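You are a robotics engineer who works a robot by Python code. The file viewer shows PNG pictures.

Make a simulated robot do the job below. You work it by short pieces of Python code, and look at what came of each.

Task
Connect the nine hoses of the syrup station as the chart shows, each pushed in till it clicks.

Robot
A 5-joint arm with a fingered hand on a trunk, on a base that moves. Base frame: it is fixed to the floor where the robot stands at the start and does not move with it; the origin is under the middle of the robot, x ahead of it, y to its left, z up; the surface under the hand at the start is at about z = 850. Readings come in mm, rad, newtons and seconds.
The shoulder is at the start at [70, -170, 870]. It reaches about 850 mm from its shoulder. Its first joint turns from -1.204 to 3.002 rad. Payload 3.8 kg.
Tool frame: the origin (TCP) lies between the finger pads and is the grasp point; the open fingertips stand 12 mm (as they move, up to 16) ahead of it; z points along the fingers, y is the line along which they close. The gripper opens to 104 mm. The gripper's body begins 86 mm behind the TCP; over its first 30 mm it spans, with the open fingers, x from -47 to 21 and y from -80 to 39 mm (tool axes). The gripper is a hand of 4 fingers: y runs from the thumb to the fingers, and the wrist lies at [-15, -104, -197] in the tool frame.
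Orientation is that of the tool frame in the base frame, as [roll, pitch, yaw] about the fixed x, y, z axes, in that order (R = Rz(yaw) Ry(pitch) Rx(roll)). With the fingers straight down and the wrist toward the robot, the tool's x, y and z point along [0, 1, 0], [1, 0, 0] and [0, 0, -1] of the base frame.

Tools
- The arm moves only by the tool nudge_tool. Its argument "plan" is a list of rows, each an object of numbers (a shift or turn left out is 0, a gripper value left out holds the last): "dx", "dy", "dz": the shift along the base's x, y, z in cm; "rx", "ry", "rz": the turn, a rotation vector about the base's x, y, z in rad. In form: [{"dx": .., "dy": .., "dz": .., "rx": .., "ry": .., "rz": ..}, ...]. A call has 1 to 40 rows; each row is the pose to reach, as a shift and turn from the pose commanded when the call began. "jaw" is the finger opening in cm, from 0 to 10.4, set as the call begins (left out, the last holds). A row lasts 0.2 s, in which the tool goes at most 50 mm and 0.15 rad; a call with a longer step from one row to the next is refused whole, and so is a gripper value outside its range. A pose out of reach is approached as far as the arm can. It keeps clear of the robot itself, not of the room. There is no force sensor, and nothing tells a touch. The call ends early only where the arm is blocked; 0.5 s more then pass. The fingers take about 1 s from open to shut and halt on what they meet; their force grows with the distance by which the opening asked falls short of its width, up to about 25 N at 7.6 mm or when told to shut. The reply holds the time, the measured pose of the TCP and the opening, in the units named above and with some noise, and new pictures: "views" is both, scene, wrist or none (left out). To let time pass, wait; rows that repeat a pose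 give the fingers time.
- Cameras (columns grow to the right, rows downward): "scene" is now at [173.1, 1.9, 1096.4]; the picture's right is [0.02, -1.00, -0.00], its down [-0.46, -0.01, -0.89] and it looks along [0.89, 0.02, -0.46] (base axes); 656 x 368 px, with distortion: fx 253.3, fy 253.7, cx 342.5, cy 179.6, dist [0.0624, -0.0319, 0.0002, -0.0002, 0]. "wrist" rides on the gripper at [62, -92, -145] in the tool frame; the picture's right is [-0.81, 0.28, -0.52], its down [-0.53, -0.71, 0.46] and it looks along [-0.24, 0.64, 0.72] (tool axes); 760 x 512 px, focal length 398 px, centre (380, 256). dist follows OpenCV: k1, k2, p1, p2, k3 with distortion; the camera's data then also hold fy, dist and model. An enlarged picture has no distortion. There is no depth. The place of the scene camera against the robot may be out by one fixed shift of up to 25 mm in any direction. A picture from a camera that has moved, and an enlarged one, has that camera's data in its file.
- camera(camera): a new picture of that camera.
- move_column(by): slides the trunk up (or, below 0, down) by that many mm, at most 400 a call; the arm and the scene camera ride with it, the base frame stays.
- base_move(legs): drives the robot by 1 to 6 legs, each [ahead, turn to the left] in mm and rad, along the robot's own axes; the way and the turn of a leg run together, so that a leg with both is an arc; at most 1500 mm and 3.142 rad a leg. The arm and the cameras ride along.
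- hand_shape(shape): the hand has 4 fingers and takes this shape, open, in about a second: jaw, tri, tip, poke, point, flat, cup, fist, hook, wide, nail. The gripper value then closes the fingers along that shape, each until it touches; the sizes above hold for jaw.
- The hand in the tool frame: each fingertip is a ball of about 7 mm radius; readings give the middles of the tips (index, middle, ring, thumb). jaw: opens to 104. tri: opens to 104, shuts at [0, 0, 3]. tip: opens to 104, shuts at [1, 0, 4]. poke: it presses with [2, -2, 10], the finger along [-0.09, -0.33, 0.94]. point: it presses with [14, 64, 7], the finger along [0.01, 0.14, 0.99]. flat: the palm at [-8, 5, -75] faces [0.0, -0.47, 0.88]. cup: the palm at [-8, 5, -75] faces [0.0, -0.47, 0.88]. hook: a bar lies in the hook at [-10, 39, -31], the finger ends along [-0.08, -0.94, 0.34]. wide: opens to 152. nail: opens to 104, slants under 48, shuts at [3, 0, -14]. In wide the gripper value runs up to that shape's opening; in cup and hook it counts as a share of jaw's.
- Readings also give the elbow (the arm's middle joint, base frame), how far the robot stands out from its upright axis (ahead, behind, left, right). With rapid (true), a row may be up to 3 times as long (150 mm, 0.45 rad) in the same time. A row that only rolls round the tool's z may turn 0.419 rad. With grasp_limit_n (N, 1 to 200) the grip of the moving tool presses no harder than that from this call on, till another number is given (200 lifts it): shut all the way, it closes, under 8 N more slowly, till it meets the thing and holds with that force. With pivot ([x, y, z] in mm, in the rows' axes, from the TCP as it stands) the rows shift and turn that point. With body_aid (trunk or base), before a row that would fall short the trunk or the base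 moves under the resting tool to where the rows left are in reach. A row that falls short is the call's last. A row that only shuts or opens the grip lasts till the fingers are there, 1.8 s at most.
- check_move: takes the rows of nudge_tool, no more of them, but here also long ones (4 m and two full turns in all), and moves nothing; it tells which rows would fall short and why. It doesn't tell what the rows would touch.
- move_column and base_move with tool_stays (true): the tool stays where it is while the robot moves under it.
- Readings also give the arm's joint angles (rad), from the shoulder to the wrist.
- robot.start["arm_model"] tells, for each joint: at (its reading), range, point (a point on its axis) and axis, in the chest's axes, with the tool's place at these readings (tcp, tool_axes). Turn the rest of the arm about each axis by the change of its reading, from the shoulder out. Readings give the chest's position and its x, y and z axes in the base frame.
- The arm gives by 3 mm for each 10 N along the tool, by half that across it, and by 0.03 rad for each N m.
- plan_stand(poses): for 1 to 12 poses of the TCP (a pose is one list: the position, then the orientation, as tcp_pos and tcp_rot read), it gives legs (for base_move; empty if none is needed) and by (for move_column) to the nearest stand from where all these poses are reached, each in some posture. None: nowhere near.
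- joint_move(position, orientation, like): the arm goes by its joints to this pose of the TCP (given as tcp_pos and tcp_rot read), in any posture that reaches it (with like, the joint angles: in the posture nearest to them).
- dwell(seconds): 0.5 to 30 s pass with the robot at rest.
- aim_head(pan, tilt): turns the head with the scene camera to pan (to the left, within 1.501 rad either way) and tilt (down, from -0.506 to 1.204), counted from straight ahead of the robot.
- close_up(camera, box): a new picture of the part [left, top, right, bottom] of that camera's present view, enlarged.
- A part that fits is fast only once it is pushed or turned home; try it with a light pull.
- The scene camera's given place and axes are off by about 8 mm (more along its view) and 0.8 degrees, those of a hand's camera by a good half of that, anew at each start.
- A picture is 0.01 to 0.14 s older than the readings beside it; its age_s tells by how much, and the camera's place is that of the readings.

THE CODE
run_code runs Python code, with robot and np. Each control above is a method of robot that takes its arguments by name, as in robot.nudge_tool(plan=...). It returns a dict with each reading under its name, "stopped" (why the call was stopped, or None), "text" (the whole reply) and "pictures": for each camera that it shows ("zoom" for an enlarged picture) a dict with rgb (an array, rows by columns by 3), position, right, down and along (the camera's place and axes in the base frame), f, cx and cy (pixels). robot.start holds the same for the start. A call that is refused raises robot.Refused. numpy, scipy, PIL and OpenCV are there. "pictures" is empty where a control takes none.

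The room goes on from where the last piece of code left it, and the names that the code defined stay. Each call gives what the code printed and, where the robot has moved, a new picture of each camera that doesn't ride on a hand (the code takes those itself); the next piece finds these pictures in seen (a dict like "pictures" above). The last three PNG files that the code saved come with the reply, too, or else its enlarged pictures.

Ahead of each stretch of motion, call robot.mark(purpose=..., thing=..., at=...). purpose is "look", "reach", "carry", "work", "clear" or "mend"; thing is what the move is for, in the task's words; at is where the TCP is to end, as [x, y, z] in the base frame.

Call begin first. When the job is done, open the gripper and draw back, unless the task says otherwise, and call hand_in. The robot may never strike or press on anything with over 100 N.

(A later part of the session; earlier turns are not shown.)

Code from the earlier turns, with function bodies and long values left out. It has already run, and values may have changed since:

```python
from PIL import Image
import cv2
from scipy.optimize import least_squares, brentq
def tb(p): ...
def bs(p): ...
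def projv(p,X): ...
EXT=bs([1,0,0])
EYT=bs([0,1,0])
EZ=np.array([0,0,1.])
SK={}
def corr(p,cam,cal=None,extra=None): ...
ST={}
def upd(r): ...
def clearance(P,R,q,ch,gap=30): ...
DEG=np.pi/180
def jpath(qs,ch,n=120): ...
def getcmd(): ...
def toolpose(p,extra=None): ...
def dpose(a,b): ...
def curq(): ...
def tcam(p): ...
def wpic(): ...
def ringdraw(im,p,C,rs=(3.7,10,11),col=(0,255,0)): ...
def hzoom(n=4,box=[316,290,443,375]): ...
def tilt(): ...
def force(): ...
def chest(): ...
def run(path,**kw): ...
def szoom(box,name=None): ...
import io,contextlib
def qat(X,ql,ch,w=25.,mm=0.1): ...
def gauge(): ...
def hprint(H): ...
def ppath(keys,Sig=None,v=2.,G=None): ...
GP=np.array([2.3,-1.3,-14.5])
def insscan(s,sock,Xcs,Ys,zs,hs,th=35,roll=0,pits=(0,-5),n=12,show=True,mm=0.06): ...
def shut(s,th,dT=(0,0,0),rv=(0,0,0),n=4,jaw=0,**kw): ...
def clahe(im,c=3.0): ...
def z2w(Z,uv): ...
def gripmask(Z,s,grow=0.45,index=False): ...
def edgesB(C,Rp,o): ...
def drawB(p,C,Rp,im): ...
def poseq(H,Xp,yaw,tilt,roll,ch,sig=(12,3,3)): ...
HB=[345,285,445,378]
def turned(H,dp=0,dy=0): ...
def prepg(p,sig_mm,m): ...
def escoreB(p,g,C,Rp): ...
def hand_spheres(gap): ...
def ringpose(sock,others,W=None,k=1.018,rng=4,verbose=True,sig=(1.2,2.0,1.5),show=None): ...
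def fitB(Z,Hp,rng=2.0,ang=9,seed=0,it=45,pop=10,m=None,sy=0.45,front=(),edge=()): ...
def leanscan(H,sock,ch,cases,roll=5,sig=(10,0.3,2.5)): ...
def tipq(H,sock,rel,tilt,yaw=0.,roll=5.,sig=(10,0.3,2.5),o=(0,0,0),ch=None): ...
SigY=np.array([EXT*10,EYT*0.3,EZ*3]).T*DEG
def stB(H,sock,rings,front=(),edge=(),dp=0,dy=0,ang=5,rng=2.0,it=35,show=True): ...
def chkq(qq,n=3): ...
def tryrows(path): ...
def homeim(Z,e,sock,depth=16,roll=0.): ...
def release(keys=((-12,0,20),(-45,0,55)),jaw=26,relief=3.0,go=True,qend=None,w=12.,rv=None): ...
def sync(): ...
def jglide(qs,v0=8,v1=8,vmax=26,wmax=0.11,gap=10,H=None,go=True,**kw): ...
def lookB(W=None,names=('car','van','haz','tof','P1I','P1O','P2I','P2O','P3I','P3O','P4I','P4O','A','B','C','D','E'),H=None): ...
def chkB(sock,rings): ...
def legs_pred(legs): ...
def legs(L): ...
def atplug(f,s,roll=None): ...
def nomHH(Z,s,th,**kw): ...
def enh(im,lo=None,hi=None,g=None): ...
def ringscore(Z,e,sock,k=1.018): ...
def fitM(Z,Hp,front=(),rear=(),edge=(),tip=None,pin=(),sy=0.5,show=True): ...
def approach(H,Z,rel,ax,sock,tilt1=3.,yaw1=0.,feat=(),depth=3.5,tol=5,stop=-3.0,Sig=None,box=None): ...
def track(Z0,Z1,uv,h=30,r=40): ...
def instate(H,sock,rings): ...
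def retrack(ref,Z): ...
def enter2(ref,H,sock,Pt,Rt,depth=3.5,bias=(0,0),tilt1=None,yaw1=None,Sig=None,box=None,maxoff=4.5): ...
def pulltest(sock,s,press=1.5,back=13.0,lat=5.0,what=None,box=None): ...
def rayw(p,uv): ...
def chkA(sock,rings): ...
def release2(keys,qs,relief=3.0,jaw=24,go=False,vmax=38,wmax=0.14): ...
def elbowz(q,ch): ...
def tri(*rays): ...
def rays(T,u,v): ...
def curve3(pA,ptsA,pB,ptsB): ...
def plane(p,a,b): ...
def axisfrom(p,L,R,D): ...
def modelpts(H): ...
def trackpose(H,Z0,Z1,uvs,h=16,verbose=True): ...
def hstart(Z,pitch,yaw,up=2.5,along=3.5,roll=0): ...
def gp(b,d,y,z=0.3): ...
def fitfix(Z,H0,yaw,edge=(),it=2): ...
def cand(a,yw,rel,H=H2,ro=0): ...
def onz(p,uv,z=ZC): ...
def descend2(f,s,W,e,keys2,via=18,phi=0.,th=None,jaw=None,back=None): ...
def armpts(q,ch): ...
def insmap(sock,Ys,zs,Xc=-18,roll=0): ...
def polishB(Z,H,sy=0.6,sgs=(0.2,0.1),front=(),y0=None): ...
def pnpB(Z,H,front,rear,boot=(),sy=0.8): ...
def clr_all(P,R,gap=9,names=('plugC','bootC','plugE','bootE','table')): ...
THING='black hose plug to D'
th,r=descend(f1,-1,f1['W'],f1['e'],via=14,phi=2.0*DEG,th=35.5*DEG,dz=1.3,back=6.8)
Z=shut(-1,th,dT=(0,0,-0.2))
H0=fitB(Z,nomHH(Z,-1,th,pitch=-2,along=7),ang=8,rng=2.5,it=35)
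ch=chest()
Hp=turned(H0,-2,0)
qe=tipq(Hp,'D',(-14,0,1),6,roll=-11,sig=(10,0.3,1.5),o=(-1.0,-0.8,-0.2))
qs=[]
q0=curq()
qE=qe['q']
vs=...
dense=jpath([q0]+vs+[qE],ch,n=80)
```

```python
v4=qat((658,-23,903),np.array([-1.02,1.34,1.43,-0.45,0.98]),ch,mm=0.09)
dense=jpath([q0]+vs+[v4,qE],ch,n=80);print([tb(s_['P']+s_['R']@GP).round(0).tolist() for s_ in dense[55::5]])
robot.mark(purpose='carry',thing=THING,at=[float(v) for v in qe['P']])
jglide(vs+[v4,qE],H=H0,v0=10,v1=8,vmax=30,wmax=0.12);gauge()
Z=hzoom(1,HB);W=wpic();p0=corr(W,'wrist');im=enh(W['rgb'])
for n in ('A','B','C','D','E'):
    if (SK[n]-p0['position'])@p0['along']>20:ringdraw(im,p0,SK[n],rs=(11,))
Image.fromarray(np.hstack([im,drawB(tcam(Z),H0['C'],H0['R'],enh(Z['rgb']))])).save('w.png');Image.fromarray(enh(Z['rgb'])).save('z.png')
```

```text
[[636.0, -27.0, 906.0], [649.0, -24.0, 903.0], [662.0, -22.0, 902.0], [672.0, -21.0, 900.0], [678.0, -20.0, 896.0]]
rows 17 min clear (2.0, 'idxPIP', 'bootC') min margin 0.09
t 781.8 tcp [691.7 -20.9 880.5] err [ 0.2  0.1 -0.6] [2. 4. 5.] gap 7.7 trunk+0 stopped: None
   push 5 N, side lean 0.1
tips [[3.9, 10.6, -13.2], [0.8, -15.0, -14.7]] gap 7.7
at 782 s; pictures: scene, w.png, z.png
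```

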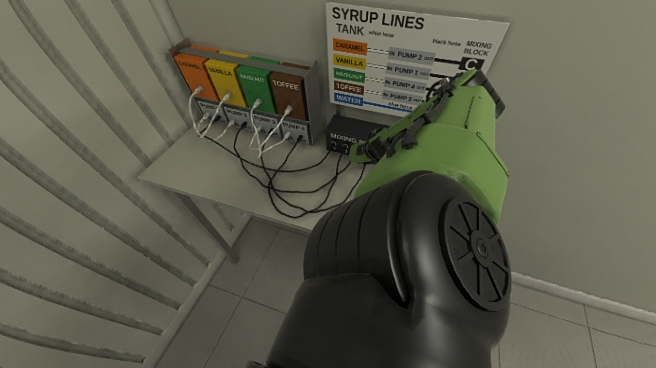

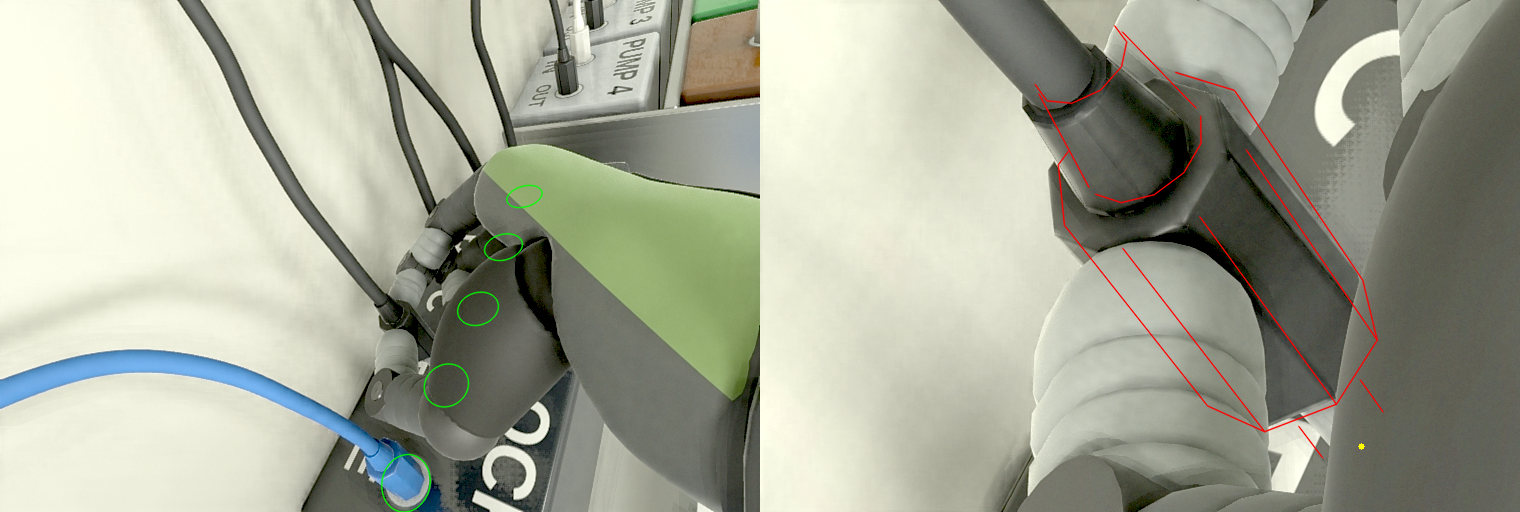

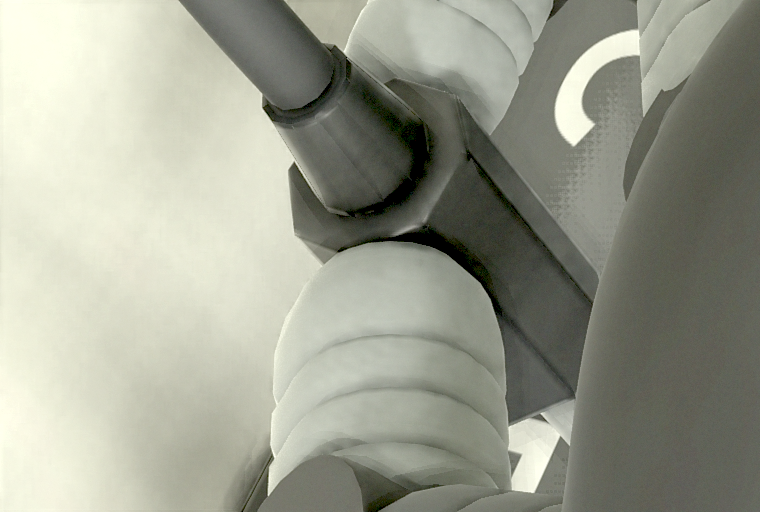

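```python
Z=hzoom(1,HB)
H1=pnpB(Z,H0,[(576,398)],[(288,170),(294,233),(458,96),(470,156),(425,223)],[(262,108)])
H2=polishB(Z,H1,front=[(576,398)])
W,e,scs=ringpose(None,['E','P4O','tof'],show='z.png');Pt,Rt=toolpose(W,e)
for H in (H1,H2):print('tip',tb(Pt+Rt@H['tip']-SK['D']).round(1),(np.arcsin(tb(Rt@H['e'])[1:])/DEG).round(1),tb(Pt-getcmd()[0]).round(1))
Image.fromarray(np.hstack([H1['im'],H2['im']])).save('w.png');print(tilt(),clr_all(Pt,Rt))
```

```text
[[2], [5, 4, 0, 1, 2], [0]] [-0.2  0.1  0.1  0.5 -0.2  0.1  0.7 -1.2  0.1 -0.5 -0.3  0.6 -0.3  0.4  0.9]
in hand: along,side,up [ 6.13 -0.07  1.78] pitch,yaw,roll [-10.3   2.5   0.4] merit 0.0 tip [-29.5  -0.1   0.8]
tips rel. plug (along, side, up): index [-6.7 12.2 -2.6] thumb [ -5.7 -13.4   0.3]
in hand: along,side,up [6.58 0.01 1.39] pitch,yaw,roll [-8.6  3.4 -3.1] merit 11.2 tip [-29.3   0.4   2.1]
tips rel. plug (along, side, up): index [-6.8 12.3 -2.4] thumb [ -6.3 -13.4   0.6]
ring offset [0.94 0.73 0.84] {'E': 0.1, 'P4O': 0.24}
tip [-14.3   2.5  -2. ] [2.7 5.6] [-1.6  0.4 -2.3]
tip [-13.8   2.7  -3.4] [3.2 3.8] [-1.6  0.4 -2.3]
[-0.612  0.053] plugC ringPIP 15.7 | bootC idxPIP 1.5 | plugE thIP 19.2 | bootE thIP 2.5 | table idxDIP 33.0
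at 782 s; pictures: z.png, w.png
```

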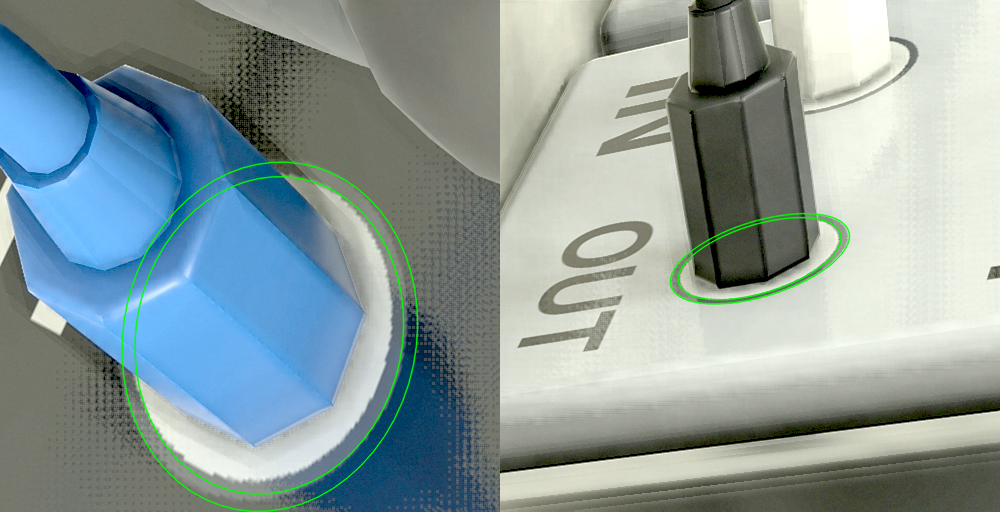

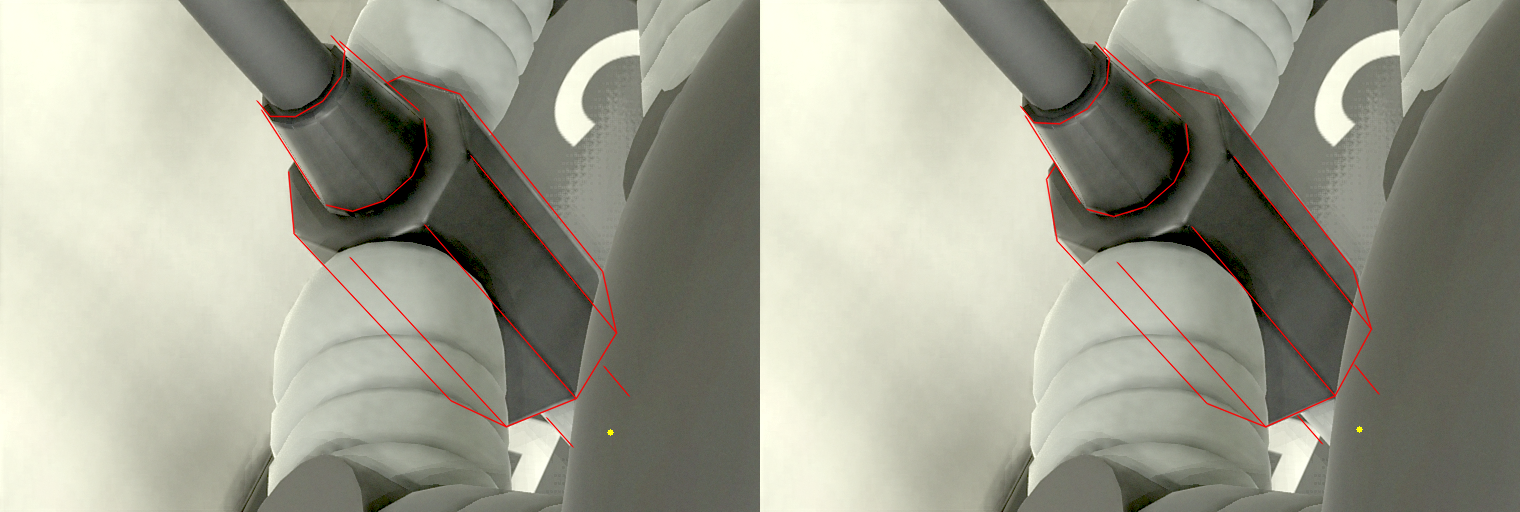

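```python
ZE=[t for t in scs if t[0]=='E'][0][3];ZP=[t for t in scs if t[0]=='P4O'][0][3]
def edgefit(Zs,e0):
    """Zs: list of (zoom, socket, points on the white disc's rim)"""
    def res(d):
        out=[]
        for Zr,n,pts in Zs:
            p=corr(Zr,'wrist',extra=np.concatenate([np.zeros(3),-bs(d)]))
            for uv in pts:
                o,v=rayw(p,uv);X=o+v*((SK[n]-o)@EXT)/(v@EXT);out.append((np.linalg.norm(X-SK[n])-10.18)/0.12)
        return np.concatenate([out,(d-[0.6,0.7,0])/[1.2,1.5,1.2]])
    r=least_squares(res,-tb(e0[3:]));print('offset',r.x.round(2),(r.fun*0.12).round(2));return np.concatenate([np.zeros(3),-bs(r.x)])
def rimpts(Zr,n,e,angs,rr=(8.8,11.3),thr=0.5):
    p=corr(Zr,'wrist',extra=e);g=cv2.GaussianBlur(Zr['rgb'].astype(np.float32).min(2),(0,0),1.2);out=[]
    for a in angs:
        rs=np.linspace(*rr,60);uv=projv(p,SK[n]+np.outer(rs,EYT*np.cos(a*DEG)+EZ*np.sin(a*DEG)))
        if (uv<2).any() or (uv[:,0]>757).any() or (uv[:,1]>509).any():continue
        v=cv2.remap(g,uv[:,0].astype(np.float32)[None],uv[:,1].astype(np.float32)[None],cv2.INTER_LINEAR)[0];dv=np.gradient(v);i=int(np.argmin(dv))
        if v[max(i-6,0)]-v[min(i+6,59)]>25:out.append(uv[i])
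    return out
pe=rimpts(ZE,'E',e,range(70,250,12));pp=rimpts(ZP,'P4O',e,range(90,280,15),rr=(9.2,11))
e2=edgefit([(ZE,'E',pe),(ZP,'P4O',pp)],e)
ims=[]
for Zr,n,pts in ((ZE,'E',pe),(ZP,'P4O',pp)):
    im=ringdraw(enh(Zr['rgb']),corr(Zr,'wrist',extra=e2),SK[n],rs=(10.18,11.2))
    for uv in pts:cv2.circle(im,(int(uv[0]),int(uv[1])),2,(255,0,0),-1)
    ims.append(im)
Image.fromarray(np.hstack(ims)).save('z.png')
Pt,Rt=toolpose(W,e2)
for H in (H1,H2):print('tip',tb(Pt+Rt@H['tip']-SK['D']).round(1),tb(Pt-getcmd()[0]).round(1))
```

```text
offset [1.1  1.23 0.02] [-0.35 -0.27 -0.25 -0.19 -0.15 -0.16 -0.11  0.1   0.07 -0.02  0.05  0.04  0.41  0.49  0.44 -0.09 -0.29  0.05  0.04  0.  ]
tip [-14.4   2.   -1.2] [-1.7 -0.1 -1.5]
tip [-13.9   2.2  -2.6] [-1.7 -0.1 -1.5]
at 782 s; pictures: z.png
```

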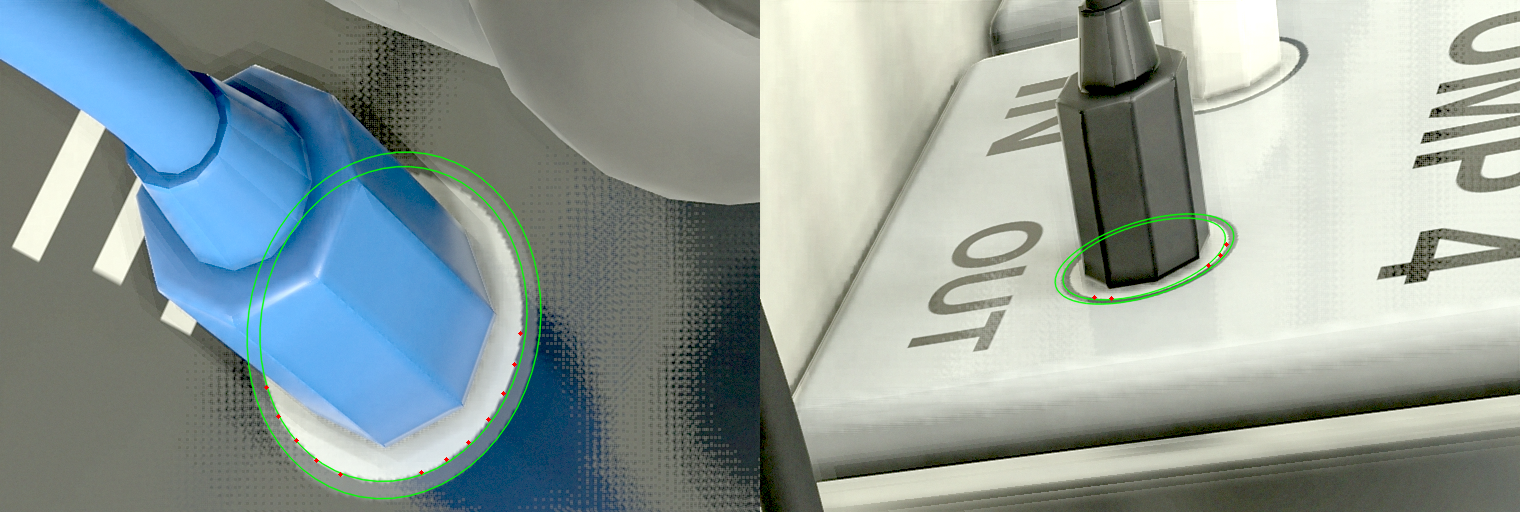

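```python
H=H2
pth=ppath([((5,-1.8,1.6),(0,0,-1),4.0),((9.7,-2.1,1.9),(0,0,-1.5),3.5)],G=H['tip'],Sig=SigY);print(clr_all(pth[-1]['P'],pth[-1]['R']))
run(pth);gauge()
Z=hzoom(1,HB);H3=polishB(Z,H)
W,e,scs=ringpose(None,['E','P4O']);ZE=[t for t in scs if t[0]=='E'][0][3];pe=rimpts(ZE,'E',e,range(20,250,10),rr=(8.8,11.8));e=edgefit([(ZE,'E',pe)],e);Pt,Rt=toolpose(W,e)
for H_ in (H,H3):print('tip',tb(Pt+Rt@H_['tip']-SK['D']).round(1),(np.arcsin(tb(Rt@H_['e'])[1:])/DEG).round(1),tb(Pt-getcmd()[0]).round(1))
Image.fromarray(np.hstack([ringdraw(H3['im'].copy(),corr(Z,'wrist',extra=e),SK['D'],rs=(3.7,10.18,11.2)),enh(Z['rgb'])])).save('w.png')
Image.fromarray(ringdraw(enh(ZE['rgb']),corr(ZE,'wrist',extra=e),SK['E'],rs=(10.18,11.2))).save('z.png')
```

```text
rows 4 u [ 0.12 -0.    0.01] q [-0.9   1.26  1.19 -0.12  0.9 ] (1.7, 'idxPIP', 'bootC')
plugC midPIP 9.4 | bootC idxPIP 3.2 | plugE thIP 10.2 | bootE thIP 4.1 | table idxDIP 37.6
t 783.2 tcp [701.7 -21.9 881.3] err [ 0.5  0.3 -1.7] [ 4. -1. 10.] gap 6.7 trunk+0 stopped: None
   push 1 N, side lean -0.1
tips [[3.1, 9.9, -13.0], [2.4, -13.7, -15.0]] gap 6.7
in hand: along,side,up [ 6.79 -0.03  1.23] pitch,yaw,roll [-7.4  4.2 -2.5] merit 9.9 tip [-29.    0.7   2.9]
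tips rel. plug (along, side, up): index [-6.  11.7 -2.2] thumb [ -8.1 -11.8   0.2]
ring offset [0.93 2.69 0.47] {'E': 0.17, 'P4O': 0.24}
offset [ 3.67  2.97 -0.9 ] [-0.17  0.02 -0.11  0.03 -0.05 -0.02 -0.03  0.01 -0.06  0.04  0.04  0.04 -0.06  0.05  0.06 -0.08 -0.01 -0.04 -0.07 -0.1  -0.08  0.31  0.18 -0.09]
tip [-5.5  0.1  1.8] [1.8 3.9] [-3.  -0.2  0.9]
tip [-5.3  0.2  1. ] [2.3 2.6] [-3.  -0.2  0.9]
at 783 s; pictures: scene, w.png, z.png
```

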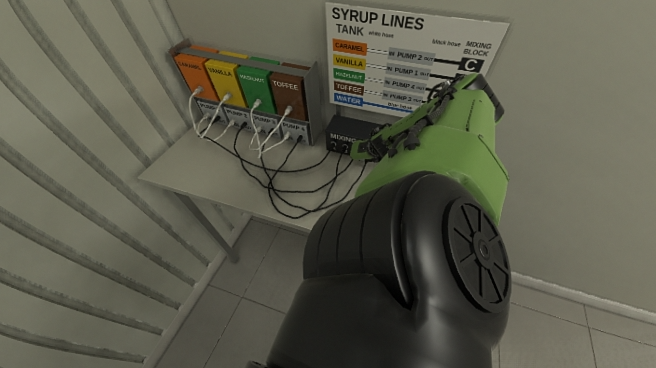

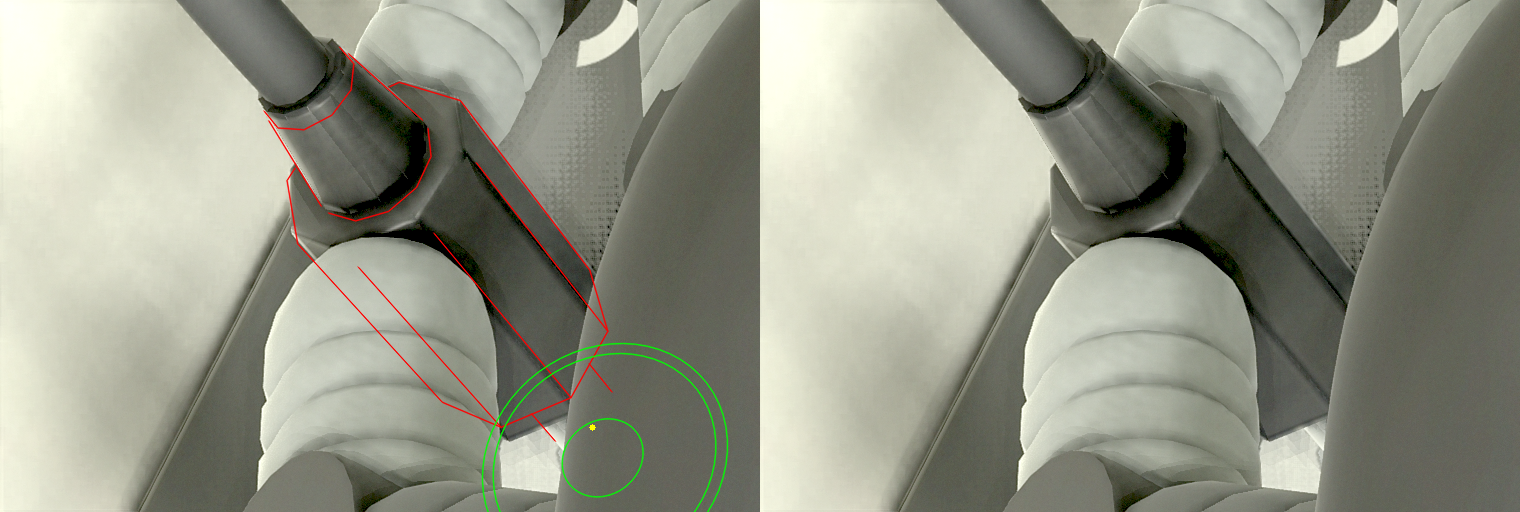

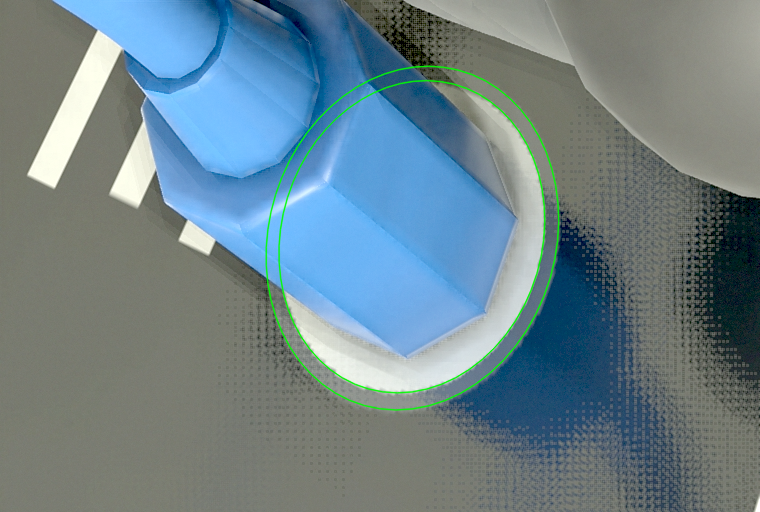

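```python
Z=hzoom(1,HB)
H1=pnpB(Z,H2,[(508,440)],[(291,167),(291,231),(457,92),(463,152),(417,222)],[(259,103)])
H3=polishB(Z,H1,front=[(508,440)])
W,e,scs=ringpose(None,['E','P4O']);ZE,ZP=[[t for t in scs if t[0]==n][0][3] for n in ('E','P4O')]
pe=rimpts(ZE,'E',e,range(20,250,10),rr=(8.8,11.8));pp=rimpts(ZP,'P4O',e,range(60,300,10),rr=(9.2,11));e=edgefit([(ZE,'E',pe),(ZP,'P4O',pp)],e);Pt,Rt=toolpose(W,e)
for H_ in (H1,H3):print('tip',tb(Pt+Rt@H_['tip']-SK['D']).round(1),(np.arcsin(tb(Rt@H_['e'])[1:])/DEG).round(1),tb(Pt-getcmd()[0]).round(1))
Image.fromarray(np.hstack([ringdraw(H3['im'].copy(),corr(Z,'wrist',extra=e),SK['D'],rs=(3.7,10.18,11.2)),enh(Z['rgb'])])).save('w.png')
```

```text
[[3], [5, 4, 0, 1, 2], [0]] [ 0.1 -0.5 -0.6  1.6 -0.5 -0.6  1.3  1.   1.   0.5 -0.7 -0.9 -1.2 -0.8 -0.1]
in hand: along,side,up [ 5.54 -1.01  2.41] pitch,yaw,roll [-13.1  -1.    2.8] merit 0.0 tip [-30.1  -2.8  -1.3]
tips rel. plug (along, side, up): index [-6.3 12.1 -2.7] thumb [ -6.  -11.5  -0.7]
in hand: along,side,up [ 5.92 -0.94  1.85] pitch,yaw,roll [-12.2  -1.1  -2.4] merit 9.9 tip [-29.8  -2.8  -0.2]
tips rel. plug (along, side, up): index [-6.5 12.  -2.2] thumb [ -6.3 -11.6  -0.2]
ring offset [0.93 2.69 0.48] {'E': 0.17, 'P4O': 0.24}
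offset [0.78 2.73 0.43] [-0.38 -0.15 -0.23 -0.05 -0.08 -0.01  0.    0.06  0.02  0.08  0.13  0.12  0.01  0.1   0.08 -0.14 -0.06 -0.13 -0.21 -0.28 -0.31 -0.28 -0.24 -0.18 -0.12 -0.06
 -0.07 -0.    0.02 -0.02 -0.28 -0.35  0.02  0.16  0.04]
tip [-3.9 -2.1  4.4] [-1.5  9.2] [-0.1  0.  -0.4]
tip [-3.5 -2.3  3.4] [-1.8  8.3] [-0.1  0.  -0.4]
at 783 s; pictures: w.png
```

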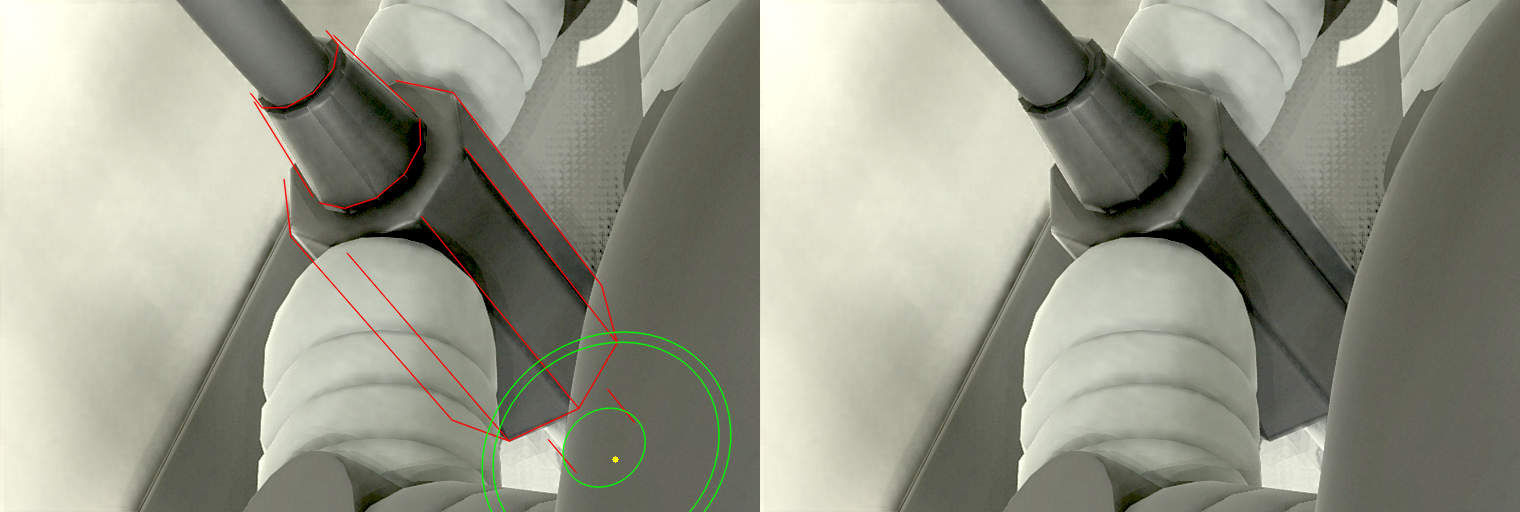

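```python
Z=hzoom(1,HB);res=[]
for sd,(dp,dy) in enumerate(((2,1),(0,0))):
    with contextlib.redirect_stdout(io.StringIO()):h=fitB(Z,turned(H3,dp,dy),ang=5,rng=1.5,it=45,seed=sd,front=[(508,440)],edge=[(540,368),(585,302),(590,268)])
    hprint(h);res.append(h);print('   tip',tb(Pt+Rt@h['tip']-SK['D']).round(1),(np.arcsin(tb(Rt@h['e'])[1:])/DEG).round(1))
up=lambda im:cv2.resize(im[10:500,220:660],None,fx=1.7,fy=1.7)
Image.fromarray(np.hstack([up(res[0]['im']),up(enh(Z['rgb']))])).save('w.png')
```

```text
in hand: along,side,up [ 7.05 -0.43  1.67] pitch,yaw,roll [-11.    0.   -1.4] merit 11.2 tip [-30.4  -1.7   1.1]
   tip [-2.3 -1.5  2.4] [-0.9  7. ]
in hand: along,side,up [ 7.17 -0.35  1.62] pitch,yaw,roll [-11.2  -0.   -1.3] merit 11.2 tip [-30.5  -1.7   1.2]
   tip [-2.2 -1.4  2.3] [-1.   7.1]
at 783 s; pictures: w.png
```

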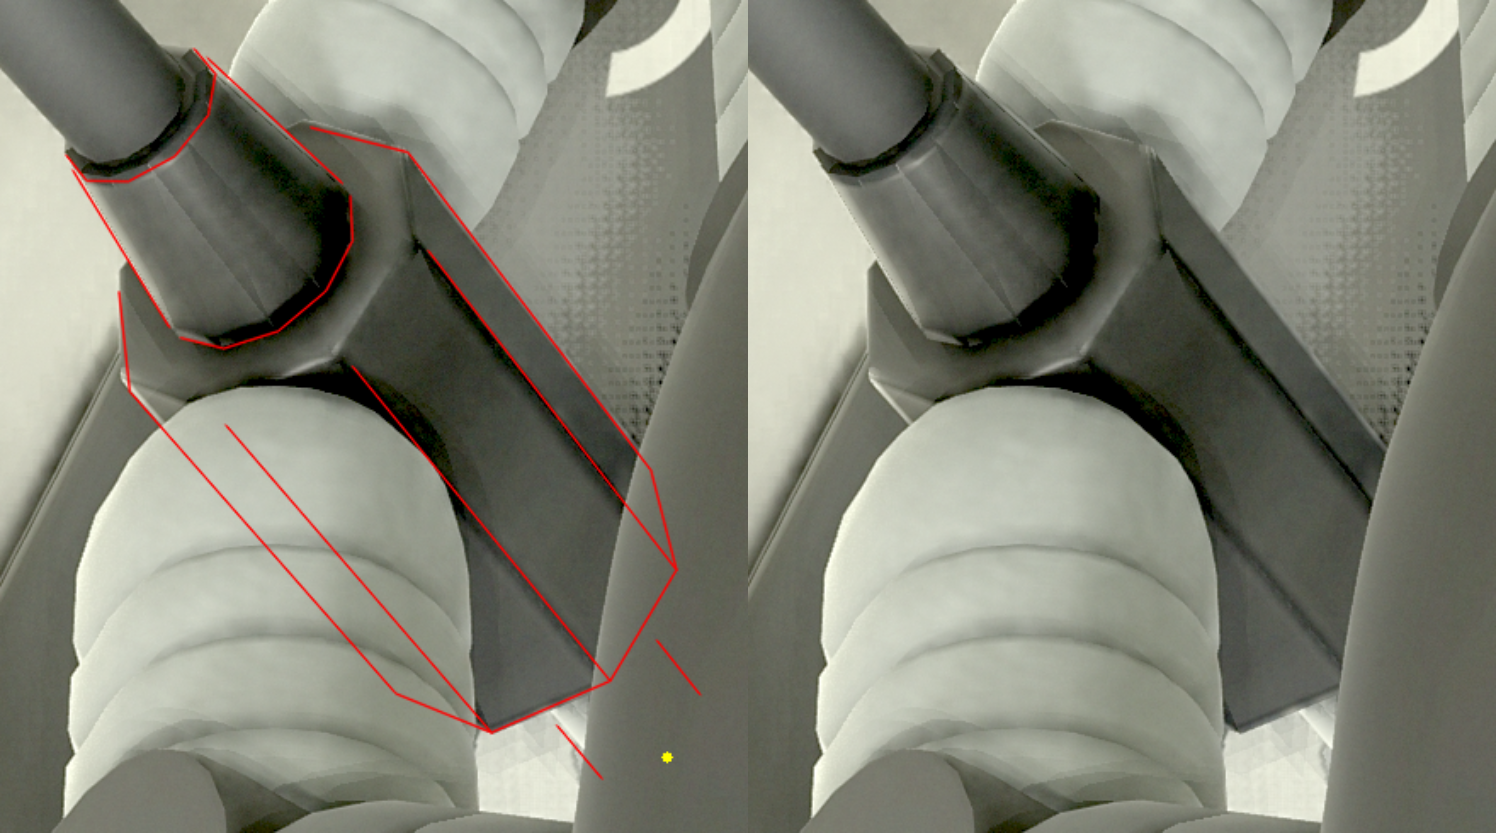

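```python
ref=dict(Z=Z,front=[(512,436),(417,222)])
H,ok=enter2(ref,res[0],'D',Pt,Rt,depth=4.8,bias=(0.1,-0.5))
Z1=hzoom(1,HB);W,e,scs=ringpose(None,['E','P4O']);Pt,Rt=toolpose(W,e);print('tip',tb(Pt+Rt@H['tip']-SK['D']).round(1),'GP',tb(Pt+Rt@GP-SK['D']).round(1),tb(Pt-getcmd()[0]).round(1),'theta %.0f'%(np.arcsin(Rt[:,2]@EXT)/DEG),clr_all(Pt,Rt))
Image.fromarray(np.hstack([ringdraw(drawB(tcam(Z1),H['C'],H['R'],enh(Z1['rgb'])),corr(Z1,'wrist',extra=e),SK['D'],rs=(3.7,10.18,11.2)),enh(Z1['rgb'])])).save('w.png')
```

```text
tip [-2.3 -1.5  2.4] axis [-0.9  7. ]
rows 4 u [ 0.21 -0.    0.02] q [-0.84  1.22  1.12 -0.06  0.85] (1.2, 'idxPIP', 'bootC')
t 784.3 tcp [705.2 -18.6 879.5] err [-3.1  1.4 -0.6] [10.  3. 14.] gap 6.5 trunk+0 stopped: None
   push 17 N, side lean -1.1
tips [[4.2, 9.9, -13.0], [2.4, -13.7, -15.0]] gap 6.5
lean [-2.25 -1.11]
ring offset [-0.1   1.07  0.01] {'E': 0.14, 'P4O': 0.22}
tip [ 1.3  0.7 -1.4] GP [-34.7   1.6  -6. ] [-3.7  0.5 -1.2] theta 32 plugC midPIP 5.8 | bootC idxPIP 1.4 | plugE thIP 5.3 | bootE thIP 1.0 | table idxDIP 34.8
at 784 s; pictures: scene, w.png
```

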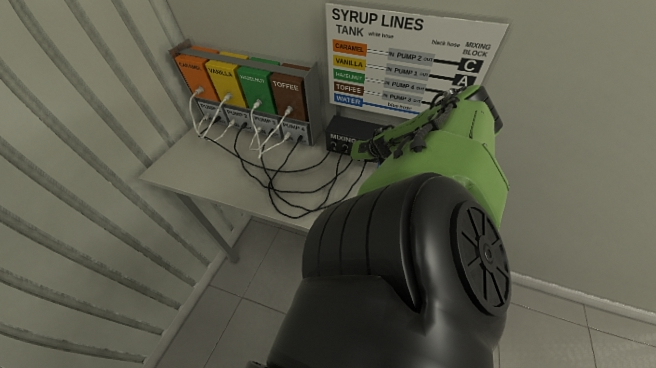

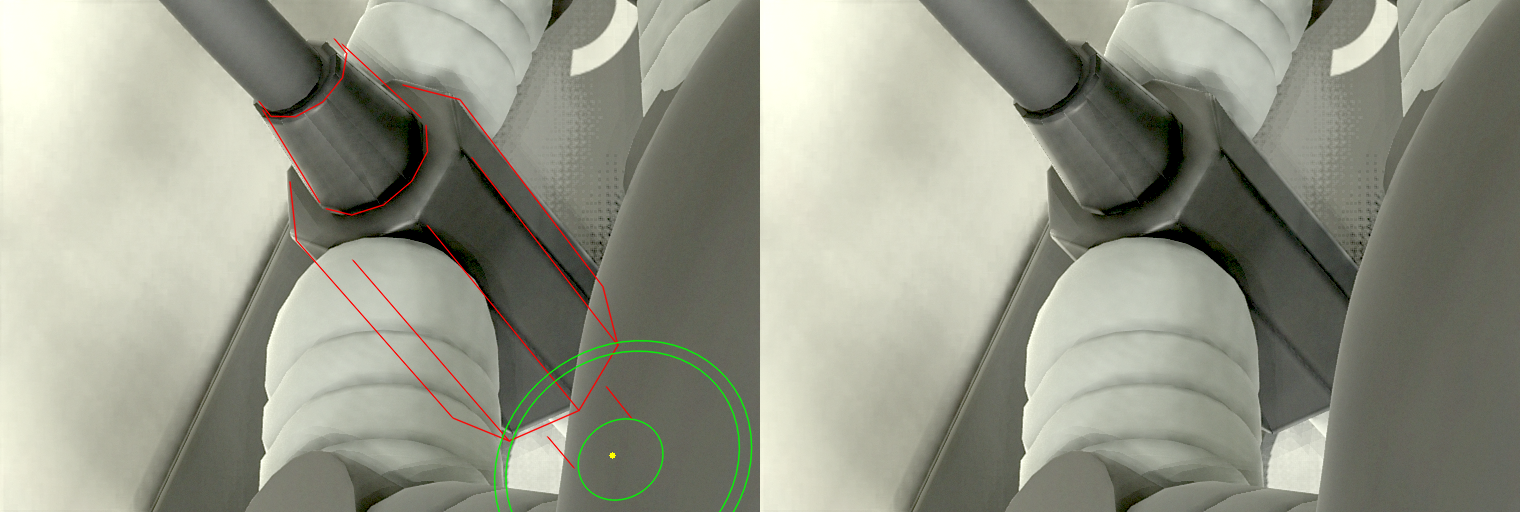

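```python
r=robot.dwell(seconds=0.5);upd(r);print(force(),tilt().round(2),dpose((ST['P'],ST['R']),getcmd()),np.array(ST['tips']).round(1).tolist())
Z=hzoom(1,HB);W,e,scs=ringpose(None,['E','P4O']);ZE,ZP=[[t for t in scs if t[0]==n][0][3] for n in ('E','P4O')]
pe=rimpts(ZE,'E',e,range(20,250,10),rr=(8.8,11.8));pp=rimpts(ZP,'P4O',e,range(60,300,10),rr=(9.2,11));e=edgefit([(ZE,'E',pe),(ZP,'P4O',pp)],e);Pt,Rt=toolpose(W,e)
h=fitB(Z,H,ang=5,rng=1.5,it=40,front=[(511,433)],edge=[(540,358),(588,298),(598,270)])
print('tip',tb(Pt+Rt@h['tip']-SK['D']).round(1),(np.arcsin(tb(Rt@h['e'])[1:])/DEG).round(1),clearance(Pt,Rt,curq(),chest(),9),clr_all(Pt,Rt))
Image.fromarray(np.hstack([enh(W['rgb']),ringdraw(h['im'].copy(),corr(Z,'wrist',extra=e),SK['D'],rs=(3.7,10.18,11.2))])).save('w.png')
szoom([315,105,425,185],'z.png');
```

```text
19.0 [-2.53 -1.26] (array([-2.9,  1.8, -0.7]), array([11., -0., 16.])) [[4.2, 9.9, -13.0], [-8.9, -1.8, -59.1], [-24.6, -4.1, -66.5], [2.4, -13.7, -15.0]]
ring offset [0.89 0.84 0.25] {'E': 0.14, 'P4O': 0.22}
offset [ 0.91  0.8  -0.07] [-0.36 -0.27 -0.28 -0.15 -0.12 -0.11 -0.05 -0.05 -0.07  0.01  0.04  0.    0.06 -0.04 -0.04 -0.09 -0.04 -0.2  -0.15 -0.25 -0.29  0.09  0.07  0.1   0.18  0.07
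  0.01  0.04  0.03  0.01 -0.01]
others [(11.6, [-30.2, -0.7, 0.8]), (11.6, [-30.3, -0.7, 0.9]), (11.6, [-30.4, -0.7, 0.9]), (11.5, [-30.4, -0.6, 0.9])]
in hand: along,side,up [ 6.8  -0.2   1.48] pitch,yaw,roll [-11.7   1.5  -2.3] merit 11.6 tip [-30.2  -0.7   0.8]
tips rel. plug (along, side, up): index [-7.7 11.6 -2.3] thumb [ -7.6 -12.    0.4]
tip [ 0.7  2.1 -1.1] [0.9 7.3] (1.3, 'thIP', 'bootE') plugC midPIP 5.8 | bootC idxPIP 1.5 | plugE thIP 5.6 | bootE thIP 1.3 | table idxDIP 35.0
at 785 s; pictures: scene, w.png, z.png
```

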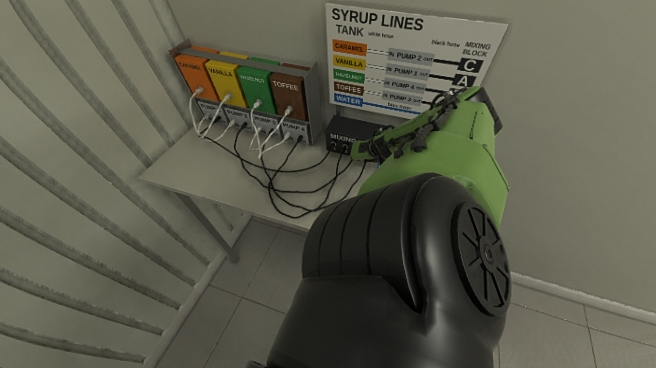

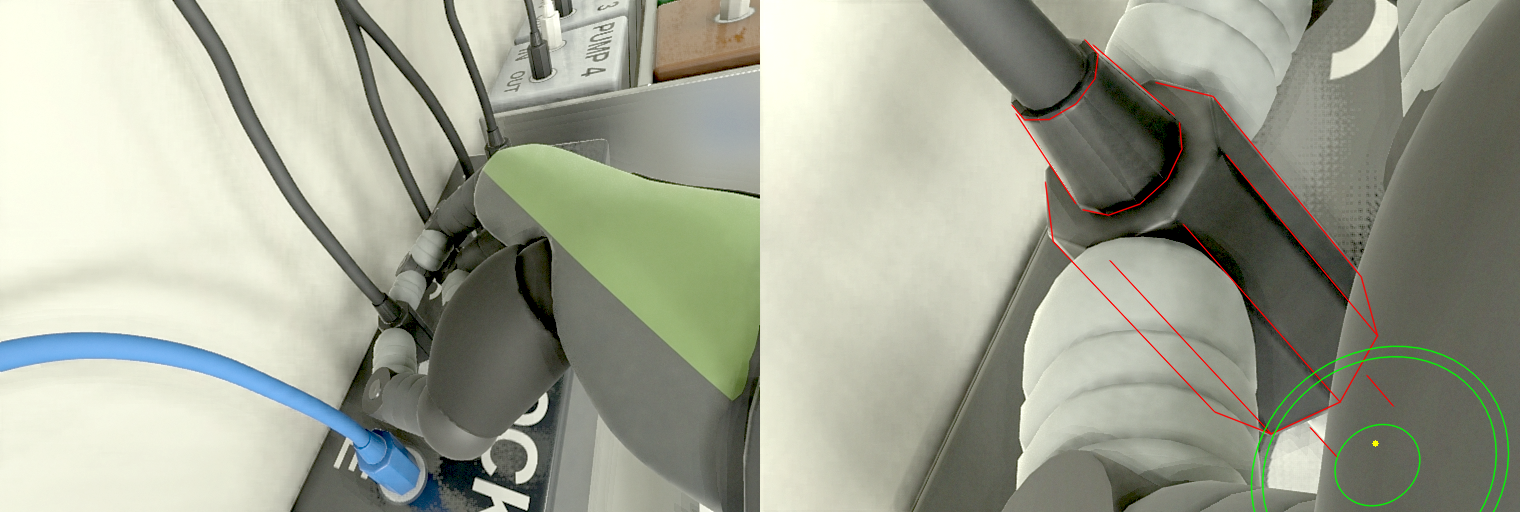

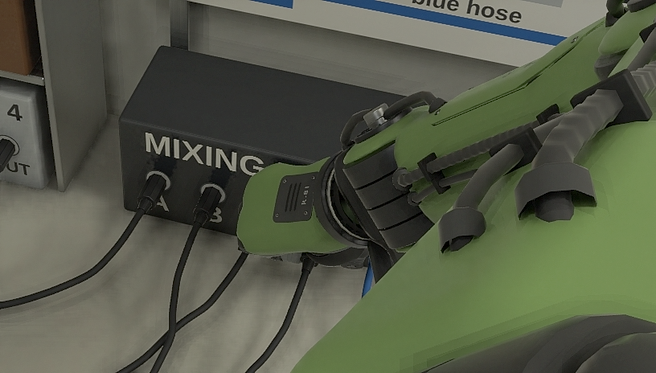

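```python
robot.mark(purpose='mend',thing=THING,at=[float(v) for v in ST['P']-2*EXT])
run(ppath([((-3.5,-0.3,0.3),(0,0,0),3.5),((-5.5,-0.8,1.0),(0,0,0),3.0)],Sig=SigY));gauge()
Z=hzoom(1,HB);W,e,scs=ringpose(None,['E','P4O']);ZE,ZP=[[t for t in scs if t[0]==n][0][3] for n in ('E','P4O')]
pe=rimpts(ZE,'E',e,range(20,250,10),rr=(8.8,11.8));pp=rimpts(ZP,'P4O',e,range(60,300,10),rr=(9.2,11));e=edgefit([(ZE,'E',pe),(ZP,'P4O',pp)],e);Pt,Rt=toolpose(W,e)
print('tip',tb(Pt+Rt@h['tip']-SK['D']).round(1),tb(Pt-getcmd()[0]).round(1))
Image.fromarray(np.hstack([ringdraw(drawB(tcam(Z),h['C'],h['R'],enh(Z['rgb'])),corr(Z,'wrist',extra=e),SK['D'],rs=(3.7,10.18,11.2)),enh(Z['rgb'])])).save('w.png')
```

```text
rows 3 u [-0.11  0.   -0.01] q [-0.87  1.24  1.16 -0.1   0.87] (1.7, 'thIP', 'bootE')
t 786.2 tcp [703.3 -18.  879.6] err [ 0.5  3.1 -1.5] [6. 5. 9.] gap 6.5 trunk+0 stopped: None
   push 4 N, side lean -0.2
tips [[4.2, 9.9, -13.0], [2.4, -13.7, -15.0]] gap 6.5
ring offset [ 1.67  1.49 -0.57] {'E': 0.13, 'P4O': 0.22}
offset [ 1.53  1.49 -0.73] [-0.36 -0.37 -0.28 -0.3  -0.23 -0.21 -0.2  -0.19 -0.19 -0.1  -0.11 -0.13 -0.05 -0.14 -0.12 -0.11 -0.05 -0.19 -0.03 -0.11 -0.25 -0.18 -0.16 -0.01  0.04  0.18
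  0.18  0.17  0.19  0.16 -0.04 -0.28 -0.41 -0.53 -0.52  0.09  0.06 -0.07]
tip [-1.8  1.6 -0.6] [-1.1  1.3 -1.3]
at 786 s; pictures: scene, w.png
```

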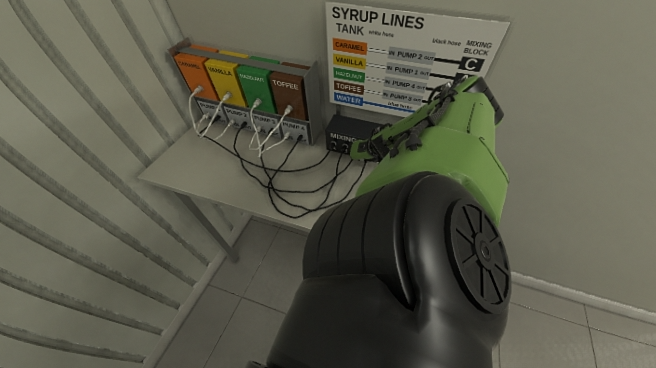

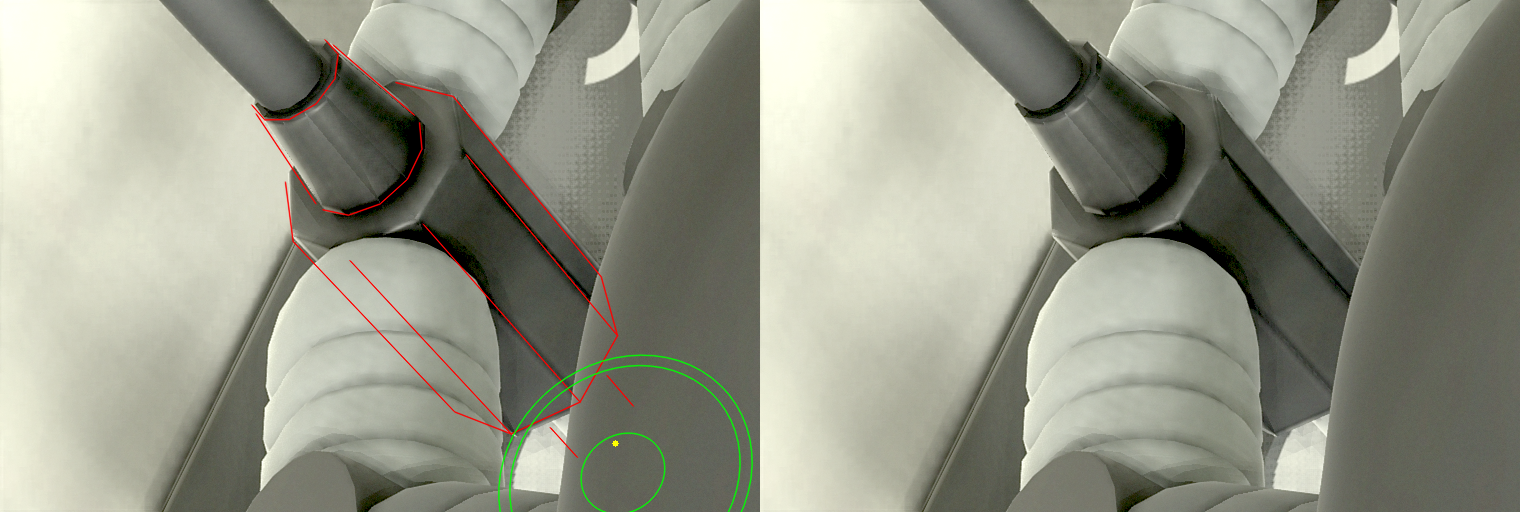

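```python
def camfix():
    W,e,scs=ringpose(None,['E','P4O'],verbose=False);ZE,ZP=[[t for t in scs if t[0]==n][0][3] for n in ('E','P4O')]
    pe=rimpts(ZE,'E',e,range(20,250,10),rr=(8.8,11.8));pp=rimpts(ZP,'P4O',e,range(60,300,10),rr=(9.2,11))
    with contextlib.redirect_stdout(io.StringIO()):e=edgefit([(ZE,'E',pe),(ZP,'P4O',pp)],e)
    return (W,e)+toolpose(W,e)
run(ppath([((0,-1.8,0.9),(0,0,0),2.5)],Sig=SigY));gauge()
Z=hzoom(1,HB);W,e,Pt,Rt=camfix();h2=polishB(Z,h,front=[(513,434)])
for H_ in (h,h2):print('tip',tb(Pt+Rt@H_['tip']-SK['D']).round(1),tb(Pt-getcmd()[0]).round(1))
Image.fromarray(np.hstack([ringdraw(h2['im'].copy(),corr(Z,'wrist',extra=e),SK['D'],rs=(3.7,10.18,11.2)),enh(Z['rgb'])])).save('w.png')
```

```text
rows 1 u [-0.11  0.   -0.01] q [-0.91  1.26  1.18 -0.11  0.9 ] (2.2, 'idxPIP', 'bootC')
t 786.8 tcp [701.1 -21.3 881.7] err [-1.7  1.8 -0.4] [ 5. -1.  5.] gap 6.5 trunk+0 stopped: None
   push 4 N, side lean -0.1
tips [[4.2, 9.9, -13.0], [2.4, -13.7, -15.0]] gap 6.5
in hand: along,side,up [ 6.91 -0.25  1.88] pitch,yaw,roll [-12.2   1.8   1. ] merit 10.5 tip [-30.7  -0.6   0.3]
tips rel. plug (along, side, up): index [-7.9 11.7 -2.6] thumb [ -7.8 -11.9   0.1]
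tip [-1.8  0.1  1. ] [-0.9  1.5 -0.8]
tip [-1.7  0.3  1.6] [-0.9  1.5 -0.8]
at 787 s; pictures: scene, w.png
```

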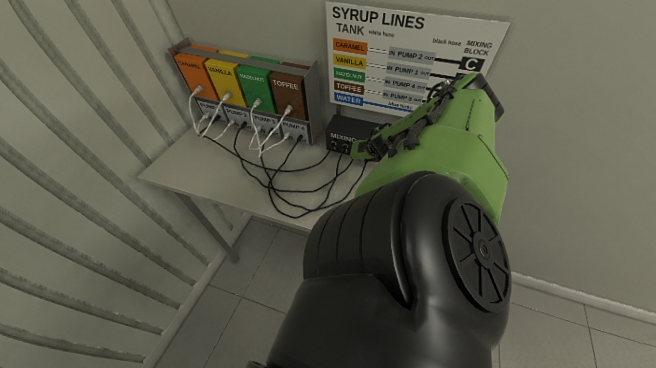

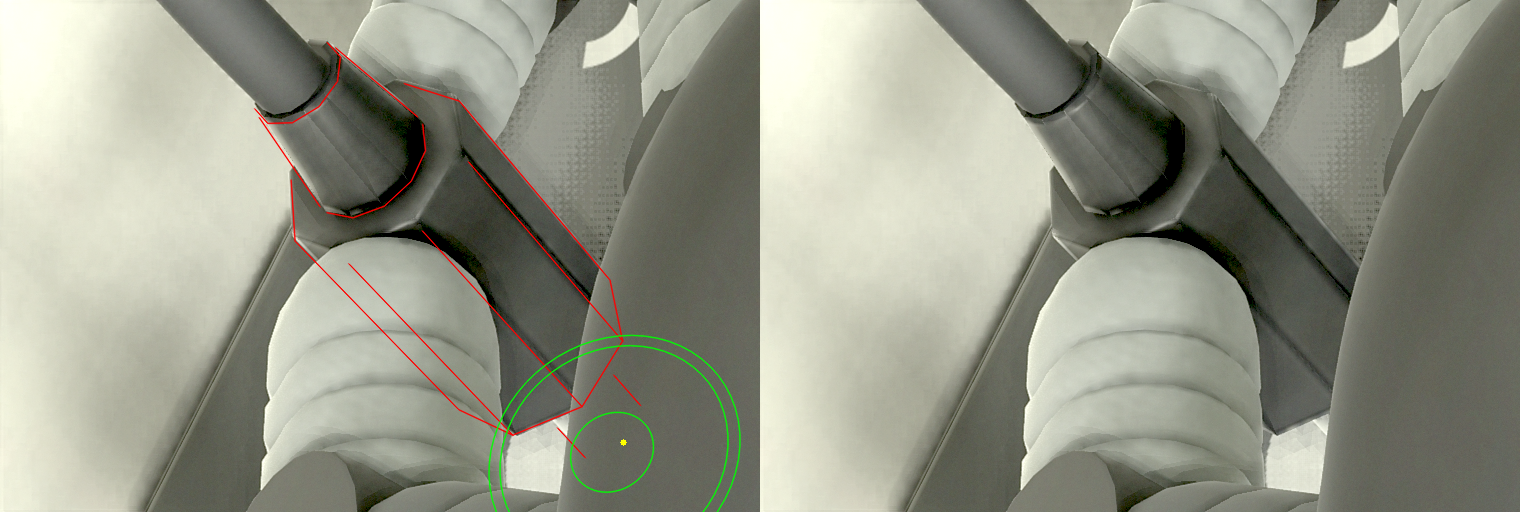

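```python
robot.mark(purpose='work',thing='push the black hose plug into D',at=[float(v) for v in ST['P']+18*EXT])
run(ppath([((1.5,-0.4,-0.5),(0,0,0),2.0),((6,-0.6,-0.3),(0,0,0),2.3)],Sig=SigY));gauge()
Z=hzoom(1,HB);W,e,Pt,Rt=camfix();print('tip',tb(Pt+Rt@h['tip']-SK['D']).round(1),'GP',tb(Pt+Rt@GP-SK['D']).round(1),tb(Pt-getcmd()[0]).round(1),clr_all(Pt,Rt))
Image.fromarray(np.hstack([ringdraw(drawB(tcam(Z),h['C'],h['R'],enh(Z['rgb'])),corr(Z,'wrist',extra=e),SK['D'],rs=(3.7,10.18,11.2)),enh(Z['rgb'])])).save('w.png')
```

```text
rows 3 u [ 0.09 -0.    0.01] q [-0.88  1.25  1.14 -0.07  0.88] (1.6, 'thIP', 'bootE')
t 787.8 tcp [706.1 -21.3 881.9] err [-2.7  2.2  0.2] [ 7.  5. 12.] gap 6.5 trunk+0 stopped: None
   push 10 N, side lean -0.2
tips [[4.2, 9.9, -13.0], [2.6, -13.2, -15.0]] gap 6.5
Traceback (most recent call last):
  File "code606", line 3, in <module>
    Z=hzoom(1,HB);W,e,Pt,Rt=camfix();print('tip',tb(Pt+Rt@h['tip']-SK['D']).round(1),'GP',tb(Pt+Rt@GP-SK['D']).round(1),tb(Pt-getcmd()[0]).round(1),clr_all(Pt,Rt))
                            ~~~~~~^^
  File "code605", line 2, in camfix
    W,e,scs=ringpose(None,['E','P4O'],verbose=False);ZE,ZP=[[t for t in scs if t[0]==n][0][3] for n in ('E','P4O')]
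                                                            ~~~~~~~~~~~~~~~~~~~~~~~~~~~^^^
IndexError: list index out of range
at 788 s; pictures: scene, 3077_zoom.png, 3079_zoom.png
```

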